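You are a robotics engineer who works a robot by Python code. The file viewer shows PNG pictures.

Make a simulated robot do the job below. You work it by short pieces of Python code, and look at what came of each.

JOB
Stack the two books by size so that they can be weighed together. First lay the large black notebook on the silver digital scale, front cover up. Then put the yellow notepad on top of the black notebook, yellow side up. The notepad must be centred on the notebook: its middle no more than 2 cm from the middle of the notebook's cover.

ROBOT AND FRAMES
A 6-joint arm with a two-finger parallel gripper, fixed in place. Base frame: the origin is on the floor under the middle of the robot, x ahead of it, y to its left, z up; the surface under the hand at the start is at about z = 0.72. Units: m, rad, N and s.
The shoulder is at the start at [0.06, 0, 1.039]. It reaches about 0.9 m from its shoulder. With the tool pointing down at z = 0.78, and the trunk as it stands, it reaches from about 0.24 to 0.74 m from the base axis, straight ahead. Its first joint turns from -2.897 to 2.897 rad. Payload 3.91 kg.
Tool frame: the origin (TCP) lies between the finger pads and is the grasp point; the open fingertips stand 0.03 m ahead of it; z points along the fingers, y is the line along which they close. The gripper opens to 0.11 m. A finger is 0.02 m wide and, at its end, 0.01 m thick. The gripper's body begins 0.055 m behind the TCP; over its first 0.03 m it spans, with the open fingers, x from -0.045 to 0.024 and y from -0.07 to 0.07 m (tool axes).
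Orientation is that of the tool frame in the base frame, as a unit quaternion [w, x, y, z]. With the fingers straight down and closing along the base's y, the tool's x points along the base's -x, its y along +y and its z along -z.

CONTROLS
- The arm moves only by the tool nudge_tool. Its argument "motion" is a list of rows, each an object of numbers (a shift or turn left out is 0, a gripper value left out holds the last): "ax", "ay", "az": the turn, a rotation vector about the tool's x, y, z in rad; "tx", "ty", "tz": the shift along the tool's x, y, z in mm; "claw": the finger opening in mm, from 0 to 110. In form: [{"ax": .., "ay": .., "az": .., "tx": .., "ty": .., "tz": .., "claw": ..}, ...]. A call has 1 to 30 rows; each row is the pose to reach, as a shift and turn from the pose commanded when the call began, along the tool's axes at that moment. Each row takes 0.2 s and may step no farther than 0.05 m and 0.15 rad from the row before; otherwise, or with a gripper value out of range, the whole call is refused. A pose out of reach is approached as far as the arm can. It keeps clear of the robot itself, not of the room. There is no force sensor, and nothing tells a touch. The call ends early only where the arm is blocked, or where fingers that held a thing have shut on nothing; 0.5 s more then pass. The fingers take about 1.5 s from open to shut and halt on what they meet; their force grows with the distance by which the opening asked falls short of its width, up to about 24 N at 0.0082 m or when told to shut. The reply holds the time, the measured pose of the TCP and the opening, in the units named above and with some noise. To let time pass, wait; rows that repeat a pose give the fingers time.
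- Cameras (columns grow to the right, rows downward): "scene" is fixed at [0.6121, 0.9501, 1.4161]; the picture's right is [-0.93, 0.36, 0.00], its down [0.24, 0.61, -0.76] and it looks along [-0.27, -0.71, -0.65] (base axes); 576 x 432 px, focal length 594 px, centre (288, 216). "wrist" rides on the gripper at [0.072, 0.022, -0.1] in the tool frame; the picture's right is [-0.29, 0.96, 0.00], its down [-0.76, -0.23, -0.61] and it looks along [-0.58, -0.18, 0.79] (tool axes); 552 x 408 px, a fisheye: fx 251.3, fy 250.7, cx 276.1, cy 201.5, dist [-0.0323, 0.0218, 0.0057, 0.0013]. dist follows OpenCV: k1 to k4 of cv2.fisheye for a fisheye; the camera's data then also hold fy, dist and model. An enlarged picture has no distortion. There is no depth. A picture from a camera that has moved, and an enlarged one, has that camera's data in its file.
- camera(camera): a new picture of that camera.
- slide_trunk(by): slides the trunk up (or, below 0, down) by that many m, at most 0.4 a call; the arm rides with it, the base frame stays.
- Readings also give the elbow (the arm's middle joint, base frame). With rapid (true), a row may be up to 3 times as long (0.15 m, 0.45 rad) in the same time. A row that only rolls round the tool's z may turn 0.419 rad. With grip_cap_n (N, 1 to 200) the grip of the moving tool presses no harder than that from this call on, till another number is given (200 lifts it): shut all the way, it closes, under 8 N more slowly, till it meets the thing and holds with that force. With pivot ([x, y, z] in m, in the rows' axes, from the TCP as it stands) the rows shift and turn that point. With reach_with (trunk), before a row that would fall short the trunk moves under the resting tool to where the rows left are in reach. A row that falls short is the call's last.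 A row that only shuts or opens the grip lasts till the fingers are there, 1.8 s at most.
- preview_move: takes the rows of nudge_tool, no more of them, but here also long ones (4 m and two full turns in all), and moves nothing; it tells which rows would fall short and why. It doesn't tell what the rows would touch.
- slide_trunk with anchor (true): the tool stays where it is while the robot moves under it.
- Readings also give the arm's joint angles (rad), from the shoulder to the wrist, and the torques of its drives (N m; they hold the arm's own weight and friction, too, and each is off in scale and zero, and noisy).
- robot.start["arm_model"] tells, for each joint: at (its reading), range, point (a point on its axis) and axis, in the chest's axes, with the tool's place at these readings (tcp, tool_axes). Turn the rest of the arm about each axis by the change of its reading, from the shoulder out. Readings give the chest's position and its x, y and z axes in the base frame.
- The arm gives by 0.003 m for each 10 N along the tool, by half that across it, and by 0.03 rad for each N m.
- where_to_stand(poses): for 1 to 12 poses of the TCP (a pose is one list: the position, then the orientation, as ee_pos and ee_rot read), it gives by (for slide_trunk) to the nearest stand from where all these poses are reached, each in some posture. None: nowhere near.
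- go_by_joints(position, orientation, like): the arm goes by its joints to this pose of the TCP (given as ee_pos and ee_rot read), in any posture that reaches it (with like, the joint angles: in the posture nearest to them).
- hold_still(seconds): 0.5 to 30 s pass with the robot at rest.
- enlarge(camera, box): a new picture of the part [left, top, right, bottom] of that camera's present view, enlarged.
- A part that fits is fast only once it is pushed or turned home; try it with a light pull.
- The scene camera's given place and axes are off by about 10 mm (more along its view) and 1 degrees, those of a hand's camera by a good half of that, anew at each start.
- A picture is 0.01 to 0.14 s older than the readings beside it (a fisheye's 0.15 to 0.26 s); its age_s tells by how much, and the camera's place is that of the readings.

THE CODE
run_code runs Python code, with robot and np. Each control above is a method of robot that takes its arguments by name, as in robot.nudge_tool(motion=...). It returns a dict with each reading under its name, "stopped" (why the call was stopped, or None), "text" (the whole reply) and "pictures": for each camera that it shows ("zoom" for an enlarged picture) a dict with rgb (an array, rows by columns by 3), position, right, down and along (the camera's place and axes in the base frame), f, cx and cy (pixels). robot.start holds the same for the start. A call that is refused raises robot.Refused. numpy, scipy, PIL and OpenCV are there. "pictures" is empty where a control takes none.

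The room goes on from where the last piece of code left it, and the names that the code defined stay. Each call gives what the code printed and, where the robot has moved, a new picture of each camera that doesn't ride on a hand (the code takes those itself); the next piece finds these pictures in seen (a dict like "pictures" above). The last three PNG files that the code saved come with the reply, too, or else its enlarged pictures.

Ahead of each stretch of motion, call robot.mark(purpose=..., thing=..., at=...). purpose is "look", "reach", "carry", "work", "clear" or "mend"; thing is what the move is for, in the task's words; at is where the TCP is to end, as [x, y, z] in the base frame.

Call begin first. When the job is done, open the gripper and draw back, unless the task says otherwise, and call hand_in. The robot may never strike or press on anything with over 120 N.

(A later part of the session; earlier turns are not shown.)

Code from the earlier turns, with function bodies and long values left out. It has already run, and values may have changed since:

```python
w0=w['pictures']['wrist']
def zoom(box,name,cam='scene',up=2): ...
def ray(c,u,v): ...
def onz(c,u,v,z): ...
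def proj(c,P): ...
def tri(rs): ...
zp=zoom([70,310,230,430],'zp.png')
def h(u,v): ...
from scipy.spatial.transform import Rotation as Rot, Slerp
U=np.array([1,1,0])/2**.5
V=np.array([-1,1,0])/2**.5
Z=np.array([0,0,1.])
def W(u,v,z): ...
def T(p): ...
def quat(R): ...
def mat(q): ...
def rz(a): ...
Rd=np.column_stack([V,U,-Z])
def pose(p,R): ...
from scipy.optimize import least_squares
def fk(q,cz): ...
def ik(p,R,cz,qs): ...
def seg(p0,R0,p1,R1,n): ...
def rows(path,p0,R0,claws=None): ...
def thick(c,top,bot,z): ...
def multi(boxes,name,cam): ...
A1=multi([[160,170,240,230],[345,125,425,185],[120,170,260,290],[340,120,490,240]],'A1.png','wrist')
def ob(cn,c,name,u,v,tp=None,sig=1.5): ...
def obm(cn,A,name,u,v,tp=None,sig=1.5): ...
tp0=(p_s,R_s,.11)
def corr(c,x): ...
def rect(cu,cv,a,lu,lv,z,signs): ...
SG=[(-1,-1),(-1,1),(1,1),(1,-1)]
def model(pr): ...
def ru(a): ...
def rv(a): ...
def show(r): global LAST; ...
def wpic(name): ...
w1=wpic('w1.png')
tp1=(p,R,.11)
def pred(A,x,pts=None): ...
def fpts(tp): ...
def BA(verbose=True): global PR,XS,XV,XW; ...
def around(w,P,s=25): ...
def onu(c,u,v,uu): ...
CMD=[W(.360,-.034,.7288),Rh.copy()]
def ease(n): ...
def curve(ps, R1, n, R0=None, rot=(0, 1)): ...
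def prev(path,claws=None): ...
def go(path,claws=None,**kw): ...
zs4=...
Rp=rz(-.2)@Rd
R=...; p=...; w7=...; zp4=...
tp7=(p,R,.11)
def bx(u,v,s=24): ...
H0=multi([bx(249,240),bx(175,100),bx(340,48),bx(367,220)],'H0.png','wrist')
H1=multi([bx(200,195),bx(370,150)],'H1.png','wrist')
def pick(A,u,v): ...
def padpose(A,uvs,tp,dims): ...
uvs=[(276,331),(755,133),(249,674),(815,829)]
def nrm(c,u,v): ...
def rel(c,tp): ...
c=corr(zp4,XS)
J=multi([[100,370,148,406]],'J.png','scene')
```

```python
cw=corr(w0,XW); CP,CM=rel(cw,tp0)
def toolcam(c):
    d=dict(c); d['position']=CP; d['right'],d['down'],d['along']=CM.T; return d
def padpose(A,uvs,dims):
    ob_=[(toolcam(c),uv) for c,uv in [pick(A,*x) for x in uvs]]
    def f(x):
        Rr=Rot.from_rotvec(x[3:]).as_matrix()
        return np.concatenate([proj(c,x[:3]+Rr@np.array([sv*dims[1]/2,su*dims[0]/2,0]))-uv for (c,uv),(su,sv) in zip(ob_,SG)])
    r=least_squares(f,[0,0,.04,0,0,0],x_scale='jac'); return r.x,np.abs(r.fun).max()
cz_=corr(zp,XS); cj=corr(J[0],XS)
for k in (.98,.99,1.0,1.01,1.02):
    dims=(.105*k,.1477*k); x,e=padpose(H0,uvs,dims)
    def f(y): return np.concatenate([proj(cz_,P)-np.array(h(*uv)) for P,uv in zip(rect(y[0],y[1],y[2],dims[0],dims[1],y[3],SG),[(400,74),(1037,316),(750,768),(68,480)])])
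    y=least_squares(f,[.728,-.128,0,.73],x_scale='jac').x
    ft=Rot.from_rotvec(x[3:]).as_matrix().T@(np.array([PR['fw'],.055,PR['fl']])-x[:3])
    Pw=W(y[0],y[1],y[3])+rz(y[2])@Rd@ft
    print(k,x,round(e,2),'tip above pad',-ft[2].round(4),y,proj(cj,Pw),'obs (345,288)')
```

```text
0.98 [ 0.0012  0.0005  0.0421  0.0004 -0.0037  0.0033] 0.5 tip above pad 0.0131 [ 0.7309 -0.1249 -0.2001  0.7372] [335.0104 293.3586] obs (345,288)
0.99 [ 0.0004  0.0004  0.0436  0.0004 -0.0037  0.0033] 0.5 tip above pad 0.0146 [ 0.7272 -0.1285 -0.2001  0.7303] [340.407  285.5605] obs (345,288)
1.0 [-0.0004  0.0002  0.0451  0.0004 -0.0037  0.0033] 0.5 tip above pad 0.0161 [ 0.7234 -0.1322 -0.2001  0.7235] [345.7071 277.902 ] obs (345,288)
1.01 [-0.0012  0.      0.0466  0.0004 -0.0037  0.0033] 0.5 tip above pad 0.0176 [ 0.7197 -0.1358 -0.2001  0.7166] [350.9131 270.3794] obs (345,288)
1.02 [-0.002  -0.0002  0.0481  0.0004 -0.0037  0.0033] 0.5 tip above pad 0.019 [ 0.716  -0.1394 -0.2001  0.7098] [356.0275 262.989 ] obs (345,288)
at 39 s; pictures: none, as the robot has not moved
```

```python
gp=CMD[0]-.0205*Z+.0003*U+.001*V
p,R=go(curve([gp],Rp,5)); tp8=(p,R,.11)
w8=wpic('w8.png')
H2=multi([bx(200,195),bx(370,150)],'H2.png','wrist')
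J2=multi([[104,378,152,414]],'J2.png','scene')
```

```text
stopped None t 40.2 uvz [ 0.7284 -0.1266  0.7516] w 0.1101 q [-0.661, 1.484, 0.0, 0.199, 0.003, 1.459, 1.447] tau [0.18, -38.2, -0.15, -7.65, -0.03, -0.06, 0.0] chest [0.0001, 0.0021, 0.964]
  axes(uvz) x [0.0005 1.     0.0011] y [ 1.     -0.0005 -0.0026] z [-0.0026  0.0011 -1.    ]
  err mm [ 0.0907 -0.6428  0.1   ] rot [0.0011 0.0026 0.003 ] []
H2.png 552 552
J2.png 432 576
at 40 s; pictures: scene, w8.png, H2.png, J2.png
```

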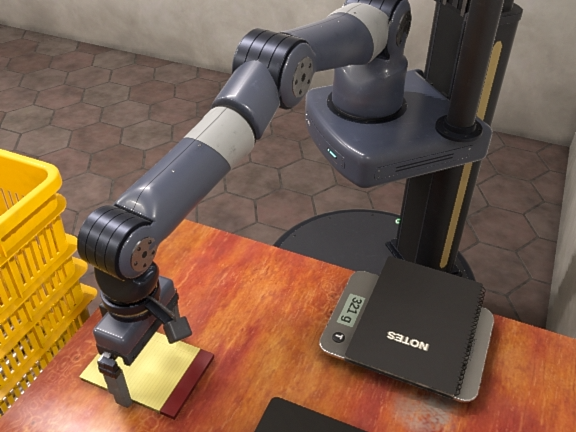

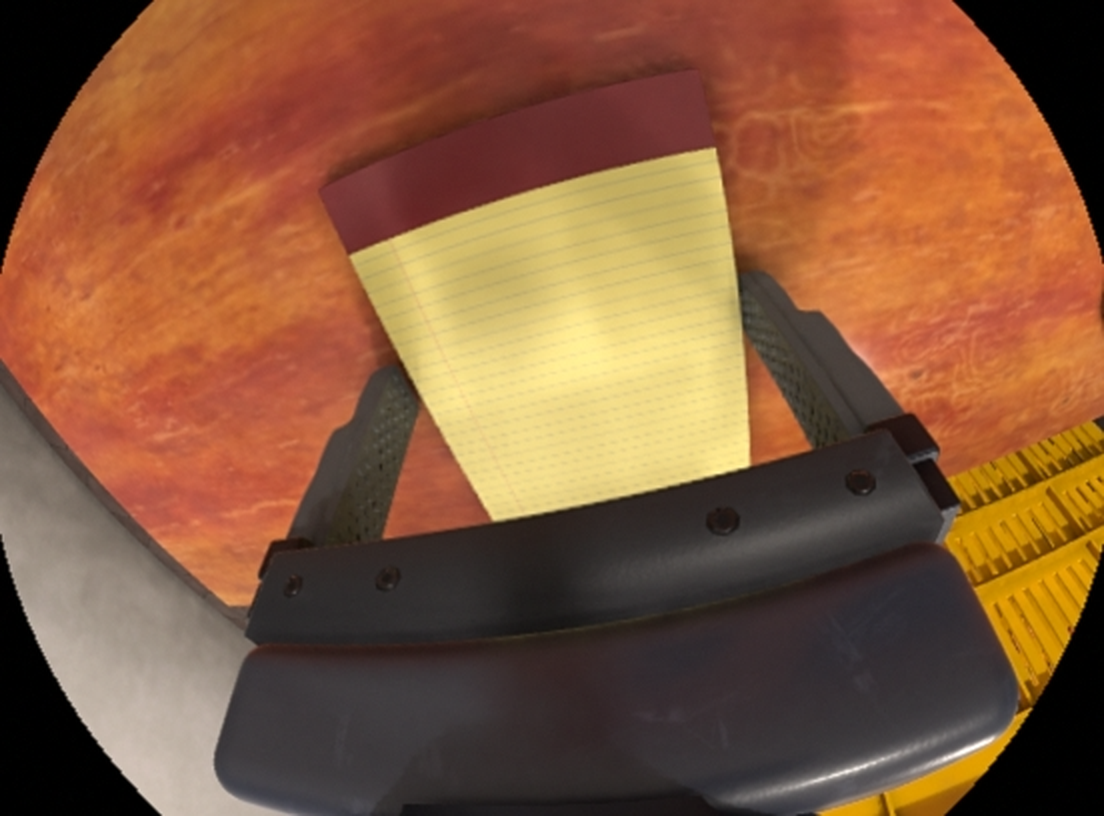

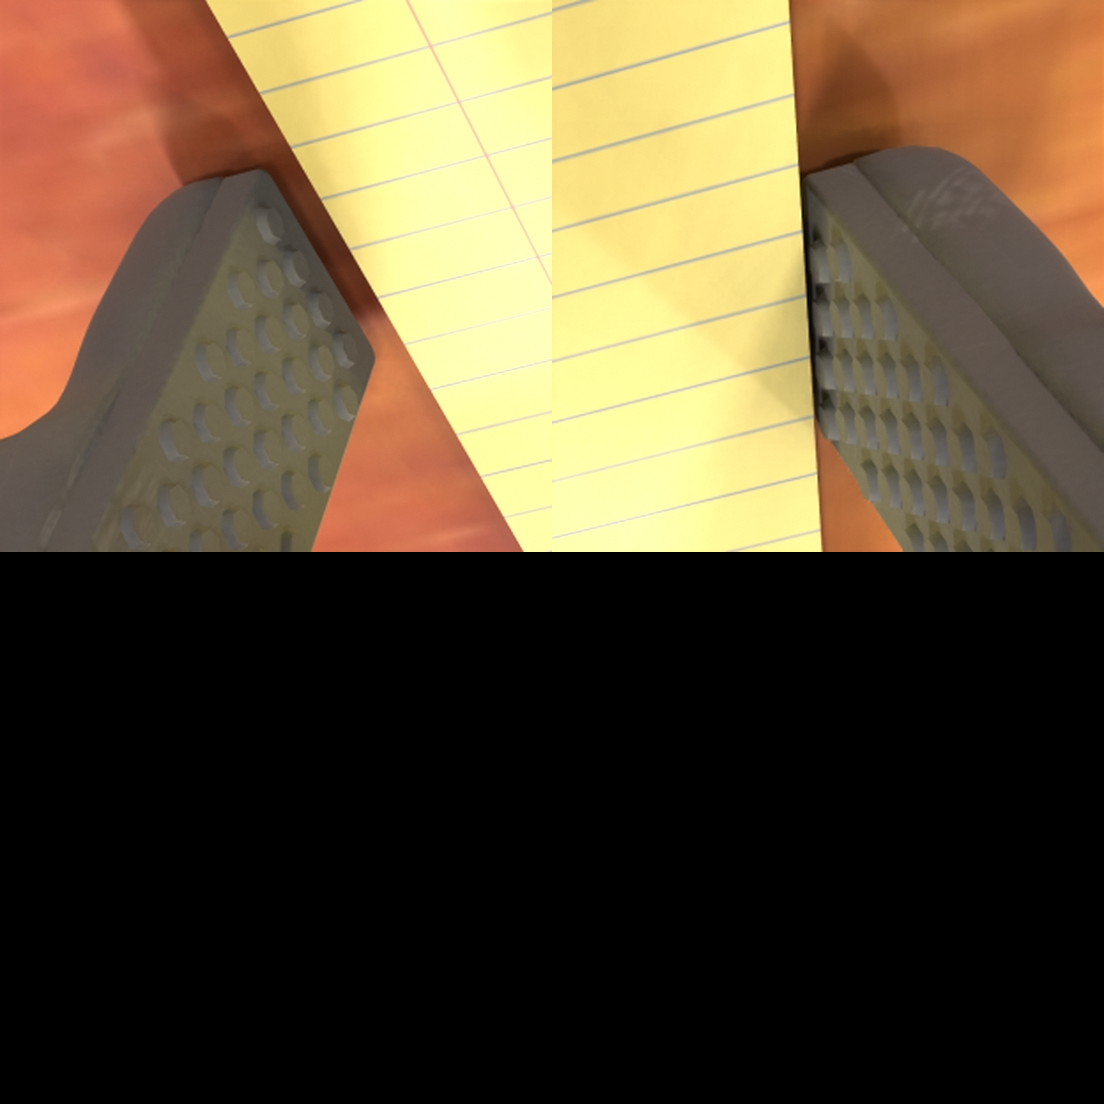

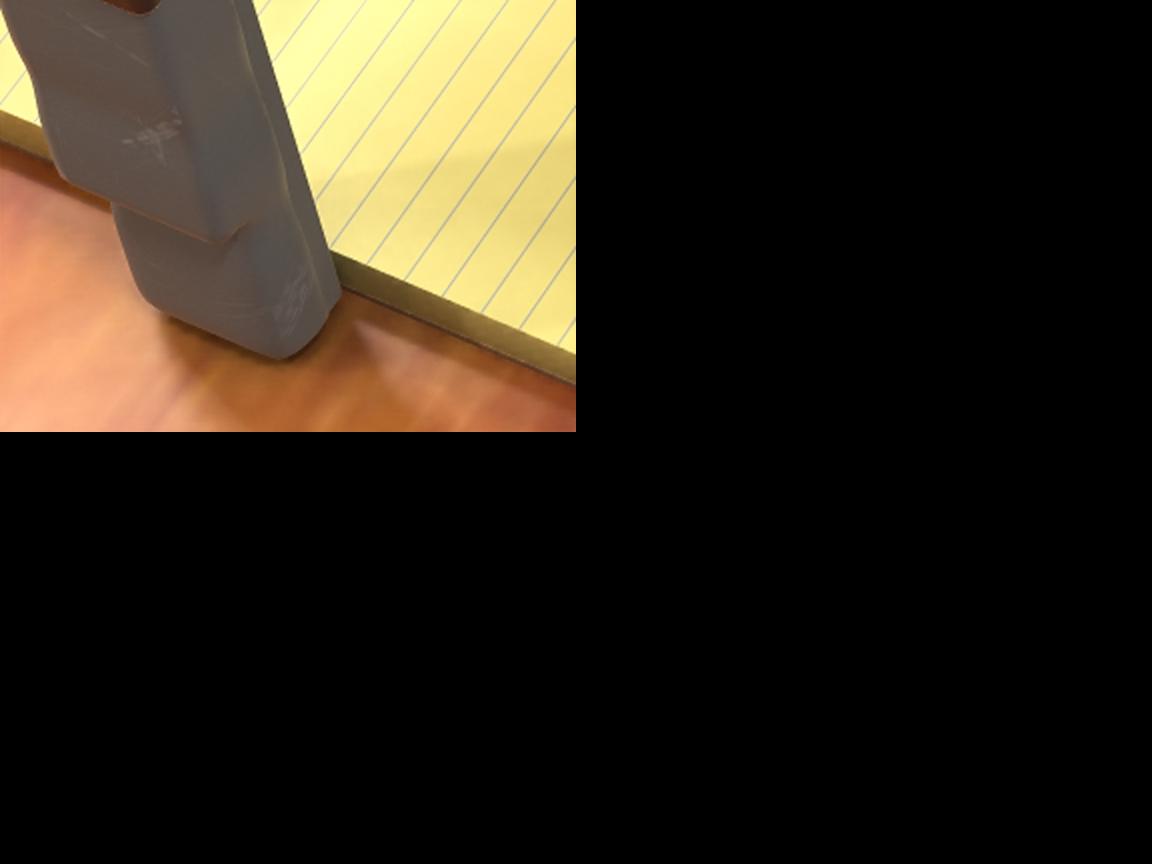

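```python
c=corr(zs4,XS)
N=[T(onz(c,*h(*p_),.7535)) for p_ in [(446,57),(950,205),(797,800),(211,589)]]; print(N,np.mean(N,0))
p,R=go([(CMD[0].copy(),Rp)],[0],grip_cap_n=20)
assert .098<LAST['gripper_width']<.107
Rq=rz(89.7)@Rd; tgt=W(.519,.1905,.782)
path=curve([CMD[0]+.09*Z-.005*U,W(.66,-.04,.85),tgt+.075*Z,tgt+.013*Z],Rq,22,rot=(.06,.94))
last=CMD
print(max(np.linalg.norm(b[0]-a_[0]) for a_,b in zip([CMD]+path,path)),max(Rot.from_matrix(b[1]@a_[1].T).magnitude() for a_,b in zip([CMD]+path,path)))
if prev(path):
    robot.mark(purpose='carry',thing='yellow notepad',at=[float(x) for x in tgt])
    p,R=go(path); tp9=(p,R,LAST['gripper_width'])
    w9=wpic('w9.png'); zs5=zoom([305,245,521,407],'zs5.png')
```

```text
[array([0.4156, 0.1163, 0.7535]), array([0.4162, 0.2628, 0.7535]), array([0.6244, 0.261 , 0.7535]), array([0.6227, 0.1146, 0.7535])] [0.5197 0.1887 0.7535]
stopped None t 40.9 uvz [ 0.729  -0.1267  0.7516] w 0.1045 q [-0.661, 1.491, 0.0, 0.187, 0.003, 1.466, 1.447] tau [0.05, -38.13, -0.16, -7.38, 0.03, 0.09, 0.02] chest [0.0, 0.0021, 0.964]
  axes(uvz) x [0.0005 1.     0.0011] y [ 1.     -0.0005 -0.0026] z [-0.0026  0.0011 -1.    ]
  err mm [ 0.7271 -0.7135  0.1   ] rot [0.0011 0.0026 0.003 ] []
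0.03941045204339524 0.1212341329806989
every row is in reach
stopped None t 46.1 uvz [0.5217 0.1904 0.7955] w 0.1044 q [-1.237, 0.906, 0.0, 1.25, -0.002, 0.99, 0.459] tau [0.2, -29.5, -0.25, -6.19, 0.02, 0.05, 0.0] chest [0.0003, 0.0019, 0.9645]
  axes(uvz) x [-1.      0.0077  0.0034] y [ 0.0077  1.     -0.0029] z [-0.0034 -0.0029 -1.    ]
  err mm [ 2.7034 -0.1469  0.5   ] rot [-0.0029  0.0034 -0.0024] []
at 46 s; pictures: scene, w9.png, zs5.png
```

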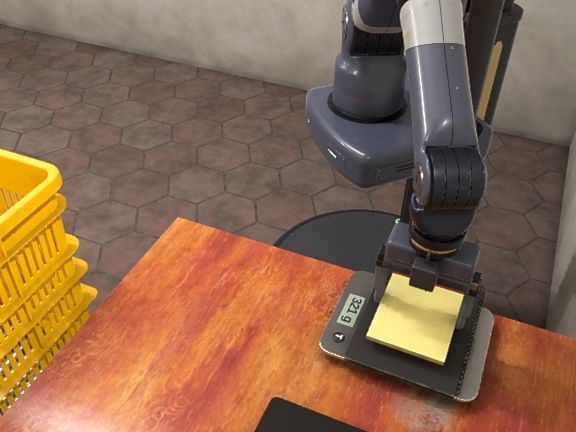

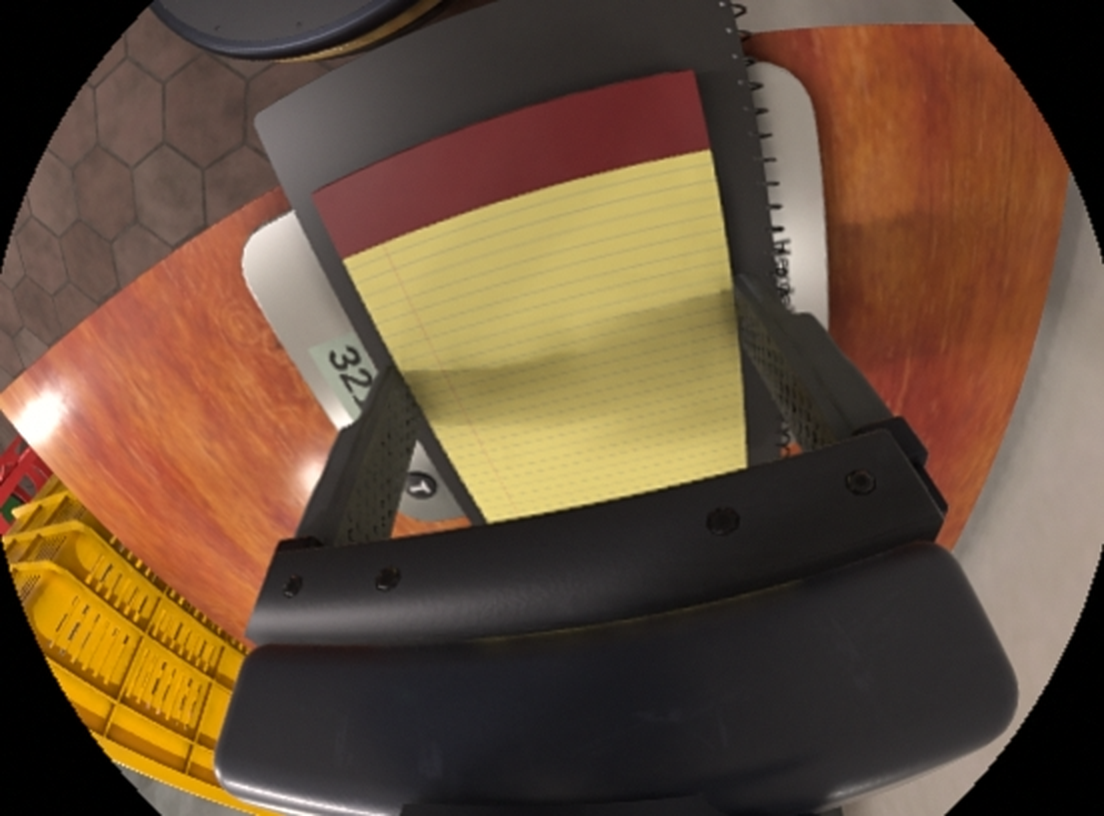

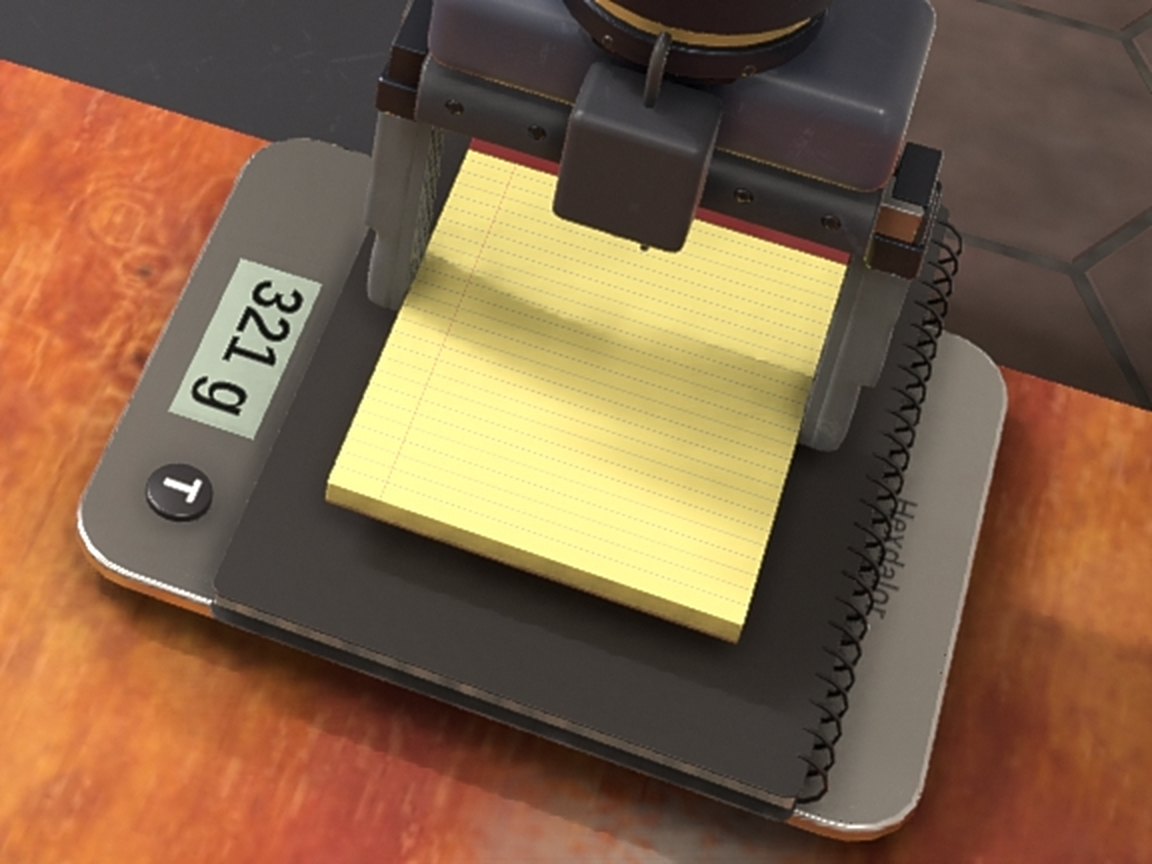

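```python
c=toolcam(w9); d=.031+.0135
cor=onz(c,*h(253,117),d); e1=onz(c,*h(465,517),d); e2=onz(c,*h(778,235),d)
print(cor,e1,e2)
off=np.array([cor[0]-.104,cor[1]+.0733,0]); print('notebook middle in tool',off)
assert np.abs(off).max()<.008
tg=CMD[0]+Rq@off*np.array([1,1,0]); tg[2]=.7815
p,R=go(curve([tg],Rq,4))
zs6=zoom([305,245,521,407],'zs6.png')
```

```text
[ 0.1029 -0.0707  0.0445] [-0.0843 -0.0728  0.0445] [0.0129 0.0756 0.0445]
notebook middle in tool [-0.0011  0.0026  0.    ]
stopped None t 47.1 uvz [0.5228 0.1926 0.7821] w 0.1044 q [-1.239, 0.932, 0.0, 1.246, 0.0, 0.965, 0.459] tau [0.63, -26.57, -0.04, -5.39, -0.25, 0.04, 0.14] chest [0.0002, 0.0018, 0.9646]
  axes(uvz) x [-1.      0.0058  0.0034] y [ 0.0058  1.     -0.0029] z [-0.0034 -0.0029 -1.    ]
  err mm [ 2.7473 -0.4989  0.6   ] rot [-0.0029  0.0034 -0.0006] []
at 47 s; pictures: scene, zs6.png
```

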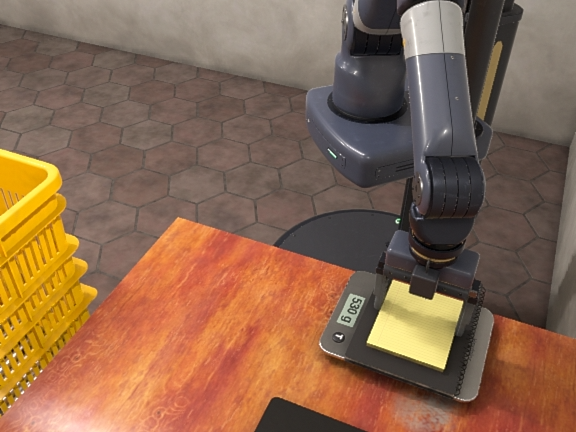

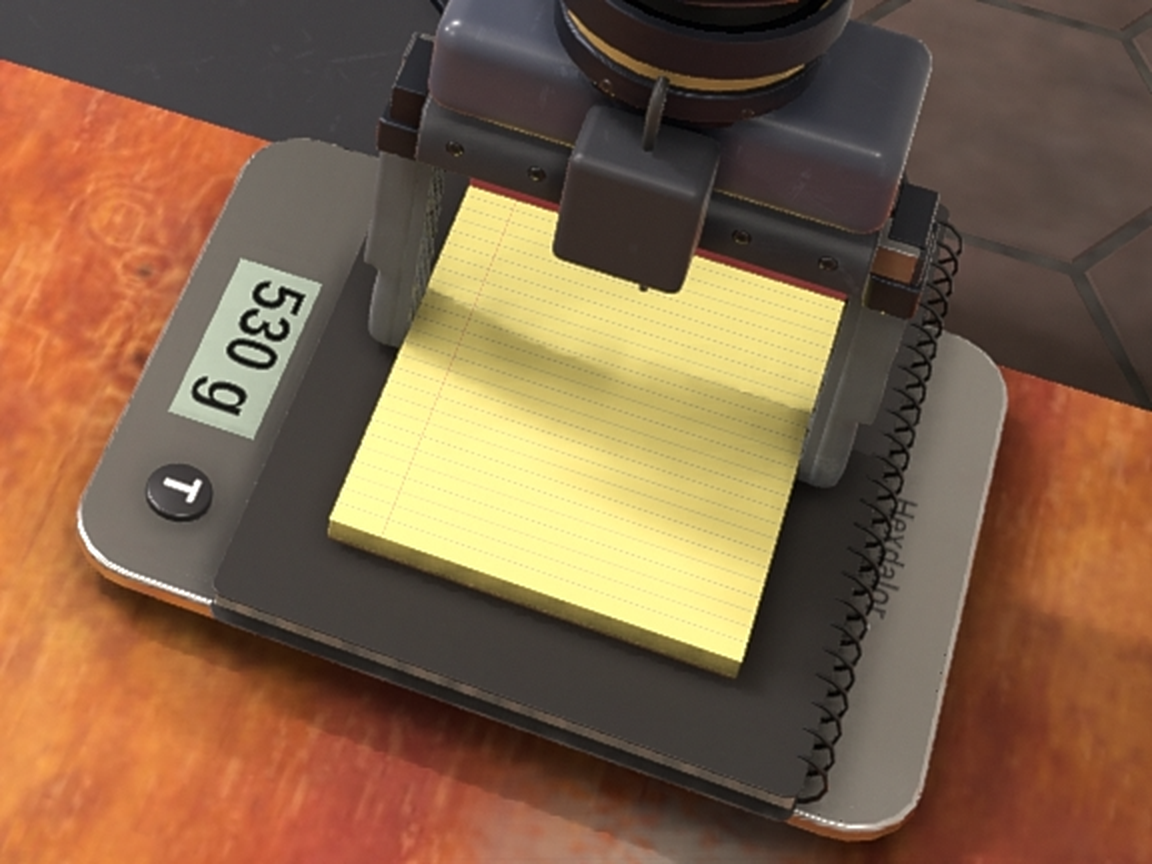

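```python
out=W(.49,.193,.92)
path=[(CMD[0].copy(),Rq)]+curve([CMD[0]+.06*Z,CMD[0]+.11*Z,out],Rq,9)
claws=[110]*len(path)
if prev(path,claws):
    robot.mark(purpose='clear',thing='yellow notepad',at=[float(x) for x in out])
    p,R=go(path,claws)
    w10=wpic('w10.png'); zs7=zoom([305,245,521,407],'zs7.png')
```

```text
every row is in reach
stopped None t 49.7 uvz [0.4897 0.1921 0.9208] w 0.11 q [-1.265, 0.658, 0.0, 1.264, 0.0, 1.222, 0.485] tau [-0.08, -25.04, -0.13, -6.73, 0.01, 0.11, 0.05] chest [0.0001, 0.0017, 0.9645]
  axes(uvz) x [-1.      0.0058  0.0034] y [ 0.0058  1.     -0.0029] z [-0.0034 -0.0029 -1.    ]
  err mm [-0.3286 -0.8791  0.8   ] rot [-0.0029  0.0034 -0.0006] []
at 50 s; pictures: scene, w10.png, zs7.png
```

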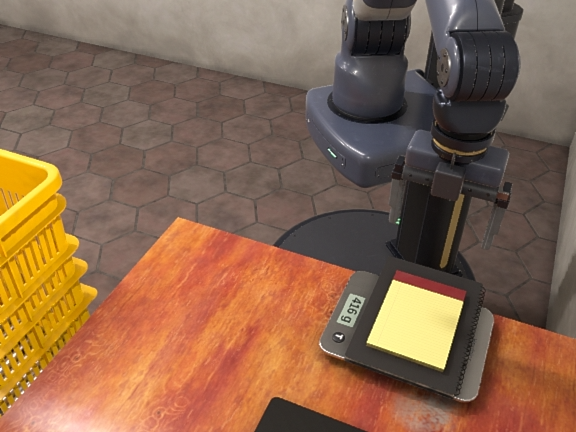

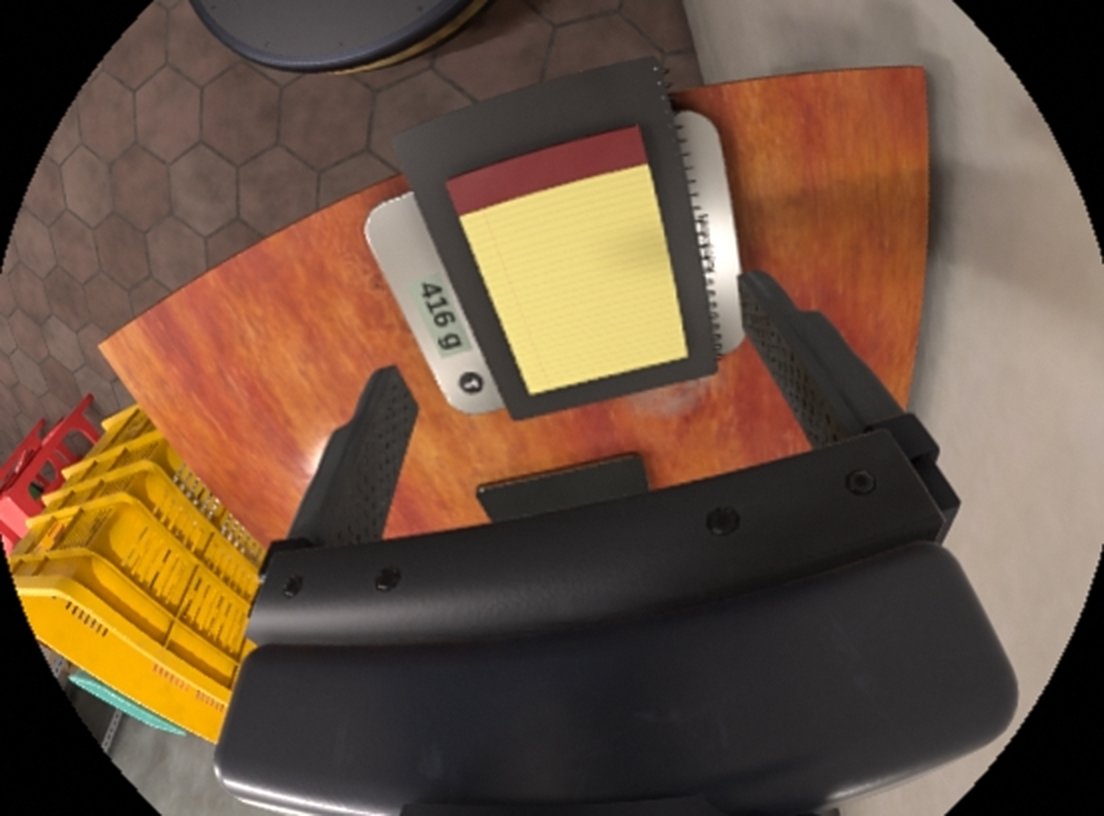

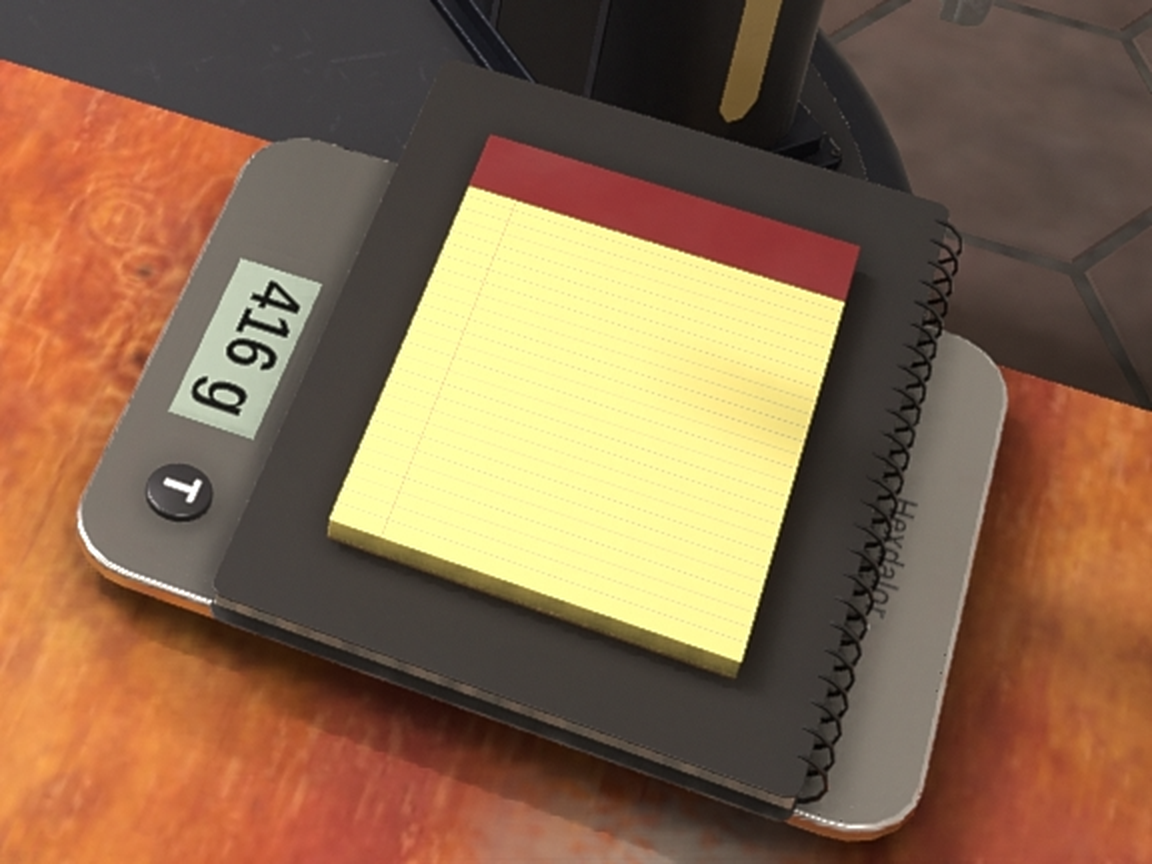

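```python
c=corr(zs7,XS)
n=np.mean([onz(c,*h(*p_),.7535) for p_ in [(446,57),(950,205),(797,800),(211,589)]],0)
m=np.mean([onz(c,*h(*p_),.761) for p_ in [(490,135),(860,246),(741,662),(329,520)]],0)
print('scene offset mm',T(m-n)[:2]*1000)
c=corr(w10,XW)
n=np.mean([onz(c,*h(*p_),.752) for p_ in [(392,137),(659,56),(718,373),(513,421)]],0)
m=np.mean([onz(c,*h(*p_),.7595) for p_ in [(446,181),(638,125),(688,357),(530,394)]],0)
print('wrist offset mm',T(m-n)[:2]*1000)
```

```text
scene offset mm [3.2501 0.5741]
wrist offset mm [4.9988 0.1047]
at 50 s; pictures: none, as the robot has not moved
```

Request:
hand_in()

```text
Handed in.
```

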